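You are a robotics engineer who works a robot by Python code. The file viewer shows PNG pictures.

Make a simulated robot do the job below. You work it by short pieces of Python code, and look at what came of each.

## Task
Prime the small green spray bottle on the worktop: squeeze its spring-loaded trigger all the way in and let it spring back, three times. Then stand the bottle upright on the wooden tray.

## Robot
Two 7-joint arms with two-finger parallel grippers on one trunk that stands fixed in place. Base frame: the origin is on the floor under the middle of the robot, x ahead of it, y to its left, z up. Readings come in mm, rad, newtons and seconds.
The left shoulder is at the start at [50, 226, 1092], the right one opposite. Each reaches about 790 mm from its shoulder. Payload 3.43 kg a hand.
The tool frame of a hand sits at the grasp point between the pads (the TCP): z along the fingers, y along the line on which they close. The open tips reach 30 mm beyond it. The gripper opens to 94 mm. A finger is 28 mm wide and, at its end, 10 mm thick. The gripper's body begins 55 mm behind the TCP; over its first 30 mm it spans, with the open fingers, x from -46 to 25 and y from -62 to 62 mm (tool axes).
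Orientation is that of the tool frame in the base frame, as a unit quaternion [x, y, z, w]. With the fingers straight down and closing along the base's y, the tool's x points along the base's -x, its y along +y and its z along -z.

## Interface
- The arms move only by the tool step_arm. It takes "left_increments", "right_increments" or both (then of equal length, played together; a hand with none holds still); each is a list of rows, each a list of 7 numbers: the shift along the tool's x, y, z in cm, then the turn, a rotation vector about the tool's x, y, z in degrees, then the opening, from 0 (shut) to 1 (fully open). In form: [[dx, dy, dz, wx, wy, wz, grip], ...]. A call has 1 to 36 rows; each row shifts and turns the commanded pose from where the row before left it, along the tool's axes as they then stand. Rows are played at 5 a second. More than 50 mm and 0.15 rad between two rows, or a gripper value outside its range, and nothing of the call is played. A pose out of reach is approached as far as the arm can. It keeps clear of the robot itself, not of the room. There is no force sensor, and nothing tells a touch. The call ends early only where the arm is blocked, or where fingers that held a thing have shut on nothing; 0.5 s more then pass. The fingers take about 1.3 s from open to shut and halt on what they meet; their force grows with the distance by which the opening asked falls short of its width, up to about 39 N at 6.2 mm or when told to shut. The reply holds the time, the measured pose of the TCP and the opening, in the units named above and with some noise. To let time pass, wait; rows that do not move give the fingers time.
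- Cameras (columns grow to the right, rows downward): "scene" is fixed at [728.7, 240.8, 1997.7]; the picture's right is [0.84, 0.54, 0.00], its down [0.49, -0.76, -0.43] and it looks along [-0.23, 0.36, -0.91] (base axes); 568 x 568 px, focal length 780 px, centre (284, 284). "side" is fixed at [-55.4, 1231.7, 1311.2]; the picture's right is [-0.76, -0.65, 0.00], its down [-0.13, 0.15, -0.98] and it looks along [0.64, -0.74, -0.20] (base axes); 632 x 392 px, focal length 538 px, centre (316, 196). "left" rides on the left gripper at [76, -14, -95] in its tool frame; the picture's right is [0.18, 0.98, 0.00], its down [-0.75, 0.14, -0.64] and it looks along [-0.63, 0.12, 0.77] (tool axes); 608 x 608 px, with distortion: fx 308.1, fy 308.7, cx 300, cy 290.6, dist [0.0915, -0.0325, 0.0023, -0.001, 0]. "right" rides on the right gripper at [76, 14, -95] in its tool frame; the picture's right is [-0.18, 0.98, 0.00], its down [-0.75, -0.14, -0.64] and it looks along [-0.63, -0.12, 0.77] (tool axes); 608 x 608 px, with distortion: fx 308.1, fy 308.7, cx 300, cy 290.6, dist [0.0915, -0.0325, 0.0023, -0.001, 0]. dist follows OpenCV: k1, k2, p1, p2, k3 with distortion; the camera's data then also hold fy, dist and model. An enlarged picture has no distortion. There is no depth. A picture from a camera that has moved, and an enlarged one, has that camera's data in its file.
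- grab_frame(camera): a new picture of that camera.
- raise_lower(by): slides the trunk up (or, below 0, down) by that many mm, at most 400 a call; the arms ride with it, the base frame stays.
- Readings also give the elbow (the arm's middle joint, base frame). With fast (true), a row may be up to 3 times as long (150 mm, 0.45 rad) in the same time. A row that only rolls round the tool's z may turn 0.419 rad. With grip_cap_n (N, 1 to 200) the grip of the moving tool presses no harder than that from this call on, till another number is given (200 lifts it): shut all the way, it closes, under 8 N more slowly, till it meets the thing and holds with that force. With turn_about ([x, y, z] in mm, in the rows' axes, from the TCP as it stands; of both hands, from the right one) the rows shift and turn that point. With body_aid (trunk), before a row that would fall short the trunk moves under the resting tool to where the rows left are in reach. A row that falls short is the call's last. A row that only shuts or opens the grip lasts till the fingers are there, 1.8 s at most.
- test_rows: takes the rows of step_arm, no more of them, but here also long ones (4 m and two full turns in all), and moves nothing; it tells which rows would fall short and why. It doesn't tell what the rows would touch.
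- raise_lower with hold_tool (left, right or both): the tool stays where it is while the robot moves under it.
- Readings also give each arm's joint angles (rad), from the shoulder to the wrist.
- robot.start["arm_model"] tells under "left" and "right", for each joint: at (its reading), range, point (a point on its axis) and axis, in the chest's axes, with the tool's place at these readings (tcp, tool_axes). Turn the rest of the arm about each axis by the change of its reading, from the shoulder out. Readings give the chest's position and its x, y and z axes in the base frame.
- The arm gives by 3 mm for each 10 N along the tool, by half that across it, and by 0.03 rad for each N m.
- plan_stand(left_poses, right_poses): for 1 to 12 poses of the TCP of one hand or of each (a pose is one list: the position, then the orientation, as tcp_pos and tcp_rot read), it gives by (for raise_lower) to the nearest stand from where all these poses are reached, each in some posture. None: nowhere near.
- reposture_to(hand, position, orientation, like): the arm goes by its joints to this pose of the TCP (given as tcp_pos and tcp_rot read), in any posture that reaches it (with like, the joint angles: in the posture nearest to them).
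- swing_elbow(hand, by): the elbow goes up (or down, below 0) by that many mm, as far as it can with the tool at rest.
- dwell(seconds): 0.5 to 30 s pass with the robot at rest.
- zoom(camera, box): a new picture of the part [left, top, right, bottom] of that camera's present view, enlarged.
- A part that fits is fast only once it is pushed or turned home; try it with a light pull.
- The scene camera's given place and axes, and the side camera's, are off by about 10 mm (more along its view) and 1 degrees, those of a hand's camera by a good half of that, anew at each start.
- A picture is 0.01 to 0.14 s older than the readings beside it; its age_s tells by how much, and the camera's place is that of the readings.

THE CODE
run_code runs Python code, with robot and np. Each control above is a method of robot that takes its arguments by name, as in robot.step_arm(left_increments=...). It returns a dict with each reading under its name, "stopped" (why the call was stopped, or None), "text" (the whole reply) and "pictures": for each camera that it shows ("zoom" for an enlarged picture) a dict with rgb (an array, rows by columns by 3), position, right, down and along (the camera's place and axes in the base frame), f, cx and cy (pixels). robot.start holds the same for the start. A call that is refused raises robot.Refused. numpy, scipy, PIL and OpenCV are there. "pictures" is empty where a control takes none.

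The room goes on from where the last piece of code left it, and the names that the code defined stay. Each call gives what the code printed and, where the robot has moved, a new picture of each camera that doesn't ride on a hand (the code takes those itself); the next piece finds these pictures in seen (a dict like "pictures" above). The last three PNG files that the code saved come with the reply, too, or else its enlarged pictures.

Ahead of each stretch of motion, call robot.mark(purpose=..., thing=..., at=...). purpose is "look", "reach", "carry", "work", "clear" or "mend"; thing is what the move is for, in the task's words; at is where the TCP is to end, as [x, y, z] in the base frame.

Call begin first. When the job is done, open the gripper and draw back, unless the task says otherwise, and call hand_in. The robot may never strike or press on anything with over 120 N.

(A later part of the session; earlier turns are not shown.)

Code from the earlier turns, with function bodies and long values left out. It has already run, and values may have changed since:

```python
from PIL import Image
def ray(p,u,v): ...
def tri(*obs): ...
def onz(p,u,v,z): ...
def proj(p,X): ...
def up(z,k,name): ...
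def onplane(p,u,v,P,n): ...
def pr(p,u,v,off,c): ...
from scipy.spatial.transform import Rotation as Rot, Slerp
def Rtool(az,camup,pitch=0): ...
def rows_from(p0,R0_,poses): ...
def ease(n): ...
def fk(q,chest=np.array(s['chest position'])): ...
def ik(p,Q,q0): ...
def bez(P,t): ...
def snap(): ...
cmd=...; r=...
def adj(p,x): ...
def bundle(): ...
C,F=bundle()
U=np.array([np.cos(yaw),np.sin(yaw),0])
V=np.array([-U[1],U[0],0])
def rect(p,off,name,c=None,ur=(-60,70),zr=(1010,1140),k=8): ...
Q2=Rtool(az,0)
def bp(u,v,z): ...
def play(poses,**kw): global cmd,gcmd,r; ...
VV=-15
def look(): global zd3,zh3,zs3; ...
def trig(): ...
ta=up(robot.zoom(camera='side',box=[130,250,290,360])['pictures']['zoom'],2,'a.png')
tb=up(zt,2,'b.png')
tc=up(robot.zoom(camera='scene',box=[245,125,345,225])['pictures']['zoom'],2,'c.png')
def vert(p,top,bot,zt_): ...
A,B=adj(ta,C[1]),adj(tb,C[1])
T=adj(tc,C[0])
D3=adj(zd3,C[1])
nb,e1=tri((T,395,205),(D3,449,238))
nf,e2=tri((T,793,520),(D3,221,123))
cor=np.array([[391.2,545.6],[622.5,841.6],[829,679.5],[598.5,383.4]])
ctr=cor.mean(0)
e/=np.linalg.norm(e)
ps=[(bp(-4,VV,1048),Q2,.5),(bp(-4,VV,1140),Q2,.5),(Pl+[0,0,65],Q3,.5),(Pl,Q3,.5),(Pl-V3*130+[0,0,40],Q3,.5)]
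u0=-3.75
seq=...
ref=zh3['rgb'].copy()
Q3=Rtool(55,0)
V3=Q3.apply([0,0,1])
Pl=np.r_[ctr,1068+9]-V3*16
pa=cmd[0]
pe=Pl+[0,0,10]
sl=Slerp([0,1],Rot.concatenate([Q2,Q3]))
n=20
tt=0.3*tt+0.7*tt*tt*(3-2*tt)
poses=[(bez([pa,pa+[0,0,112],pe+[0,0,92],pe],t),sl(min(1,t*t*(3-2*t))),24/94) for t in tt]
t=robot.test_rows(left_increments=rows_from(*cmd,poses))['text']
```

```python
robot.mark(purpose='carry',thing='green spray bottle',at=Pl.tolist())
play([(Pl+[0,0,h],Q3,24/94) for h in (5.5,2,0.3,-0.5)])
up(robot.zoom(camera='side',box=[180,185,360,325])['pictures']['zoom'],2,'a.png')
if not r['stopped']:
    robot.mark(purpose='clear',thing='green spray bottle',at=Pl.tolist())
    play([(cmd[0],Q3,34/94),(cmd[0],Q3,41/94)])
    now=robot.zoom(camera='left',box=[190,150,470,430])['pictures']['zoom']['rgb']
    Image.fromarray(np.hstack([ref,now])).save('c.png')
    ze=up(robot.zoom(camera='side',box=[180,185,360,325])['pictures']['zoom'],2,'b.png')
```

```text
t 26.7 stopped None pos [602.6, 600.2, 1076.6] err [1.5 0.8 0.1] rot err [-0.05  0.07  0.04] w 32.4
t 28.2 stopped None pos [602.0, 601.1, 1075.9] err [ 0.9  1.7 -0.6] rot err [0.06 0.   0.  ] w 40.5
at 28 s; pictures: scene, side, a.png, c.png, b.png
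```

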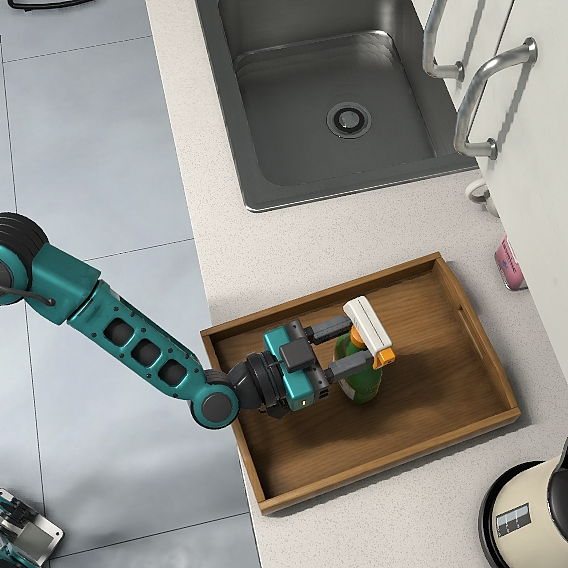

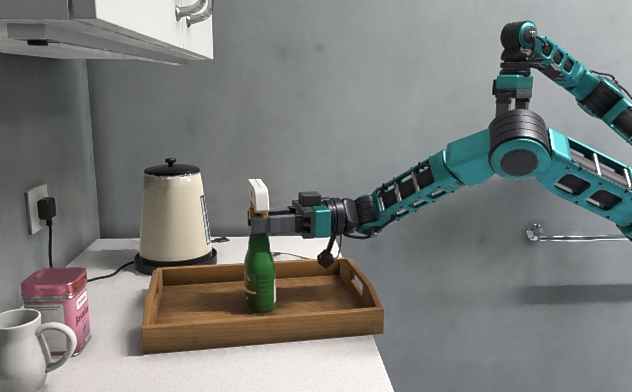

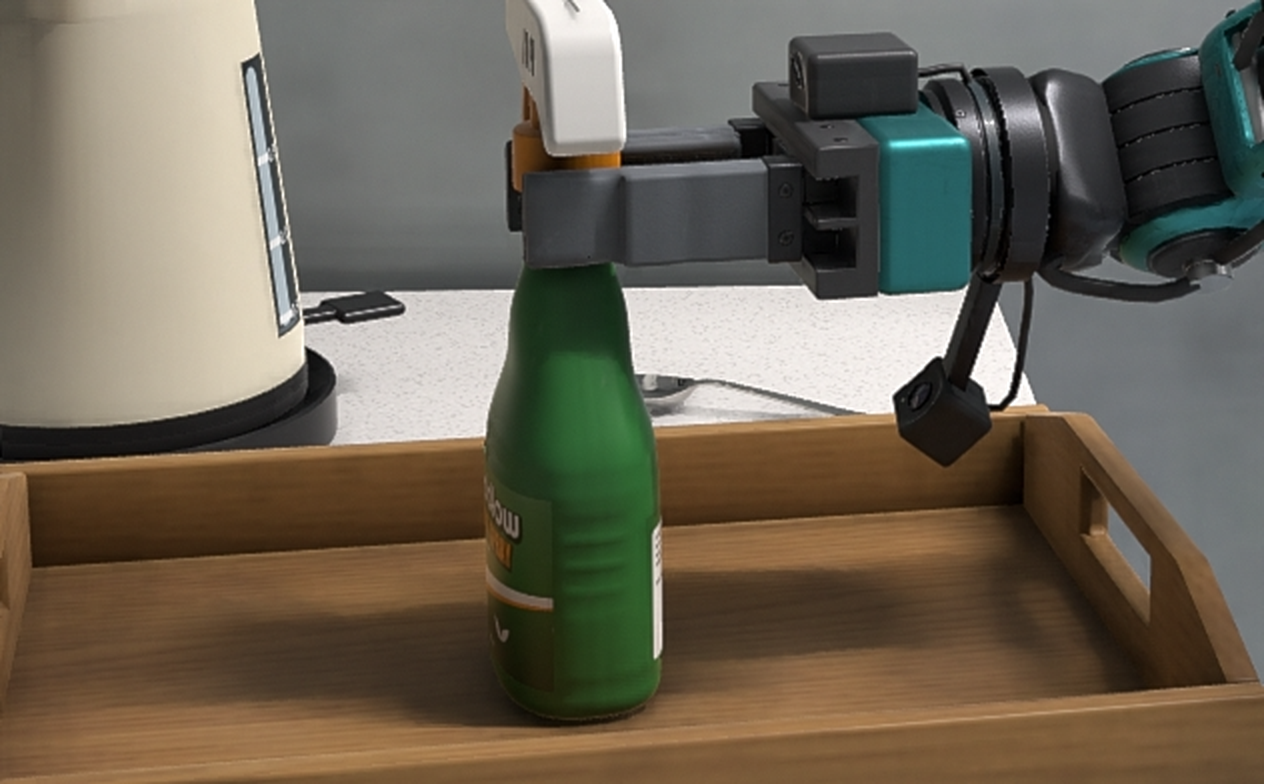

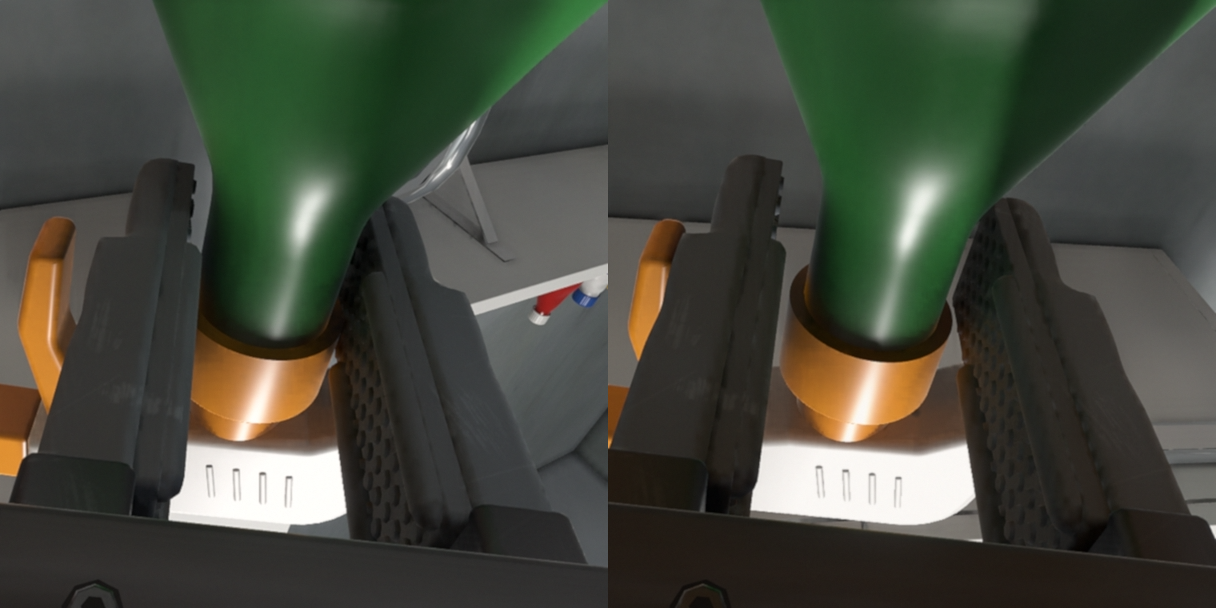

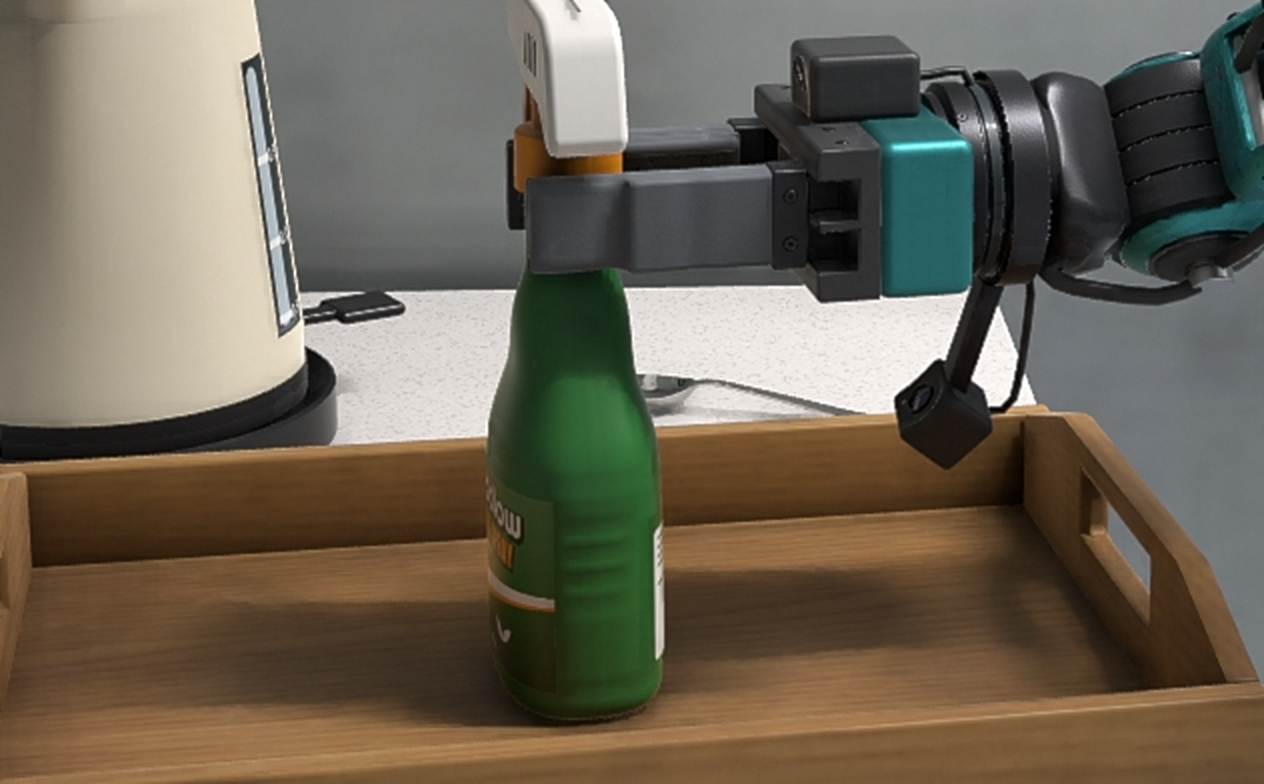

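```python
pa=cmd[0]
seq=[(7,1,41),(19,3,41),(34,7,41),(52,19,41),(73,35,54),(95,49,68),(114,60,82),(126,66,94),(130,68,94)]
poses=[(pa-V3*b+[0,0,h],Q3,w/94) for b,h,w in seq]
t=robot.test_rows(left_increments=rows_from(*cmd,poses))['text'];print(t)
if 'every row' in t:
    robot.mark(purpose='clear',thing='green spray bottle',at=poses[-1][0].tolist())
    play(poses)
    robot.zoom(camera='side',box=[130,160,400,360]);robot.zoom(camera='scene',box=[290,280,430,420])
```

```text
every row is in reach
t 30.5 stopped None pos [527.8, 494.1, 1146.4] err [1.2 1.2 1.9] rot err [ 0.09  0.15 -0.11] w 94.0
at 30 s; pictures: scene, side, 078_zoom.png, 079_zoom.png
```

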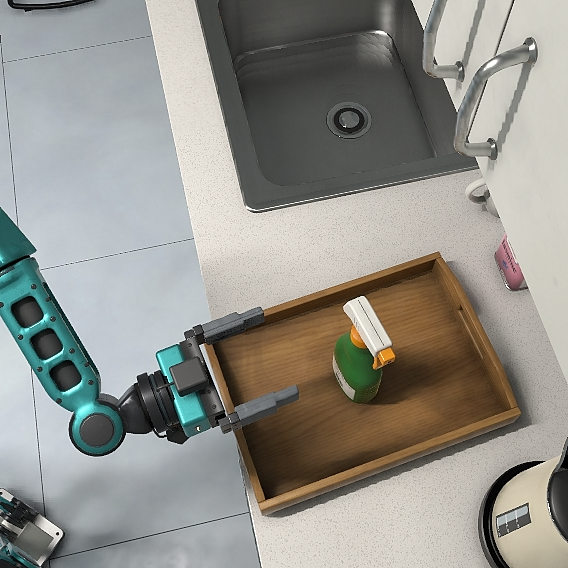

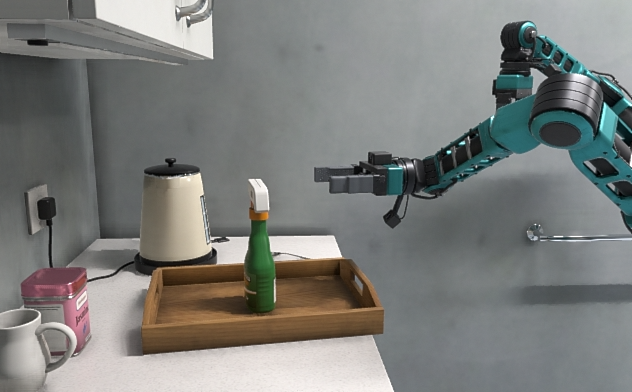

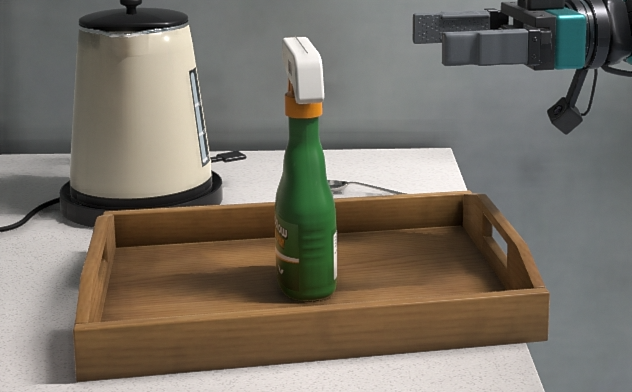

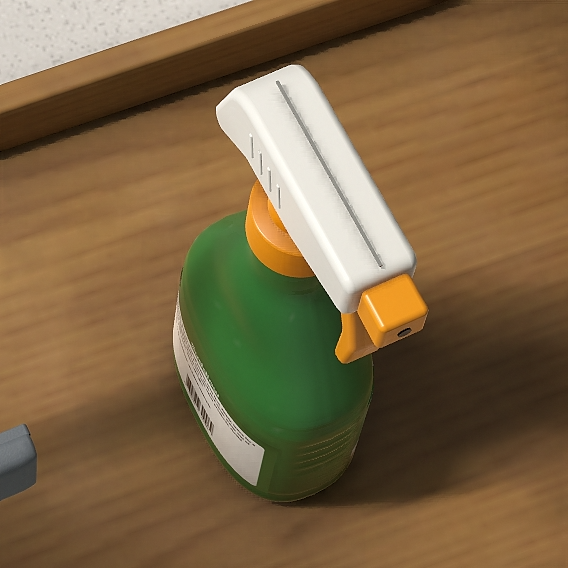

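Request:
hand_in()

```text
Handed in.
```

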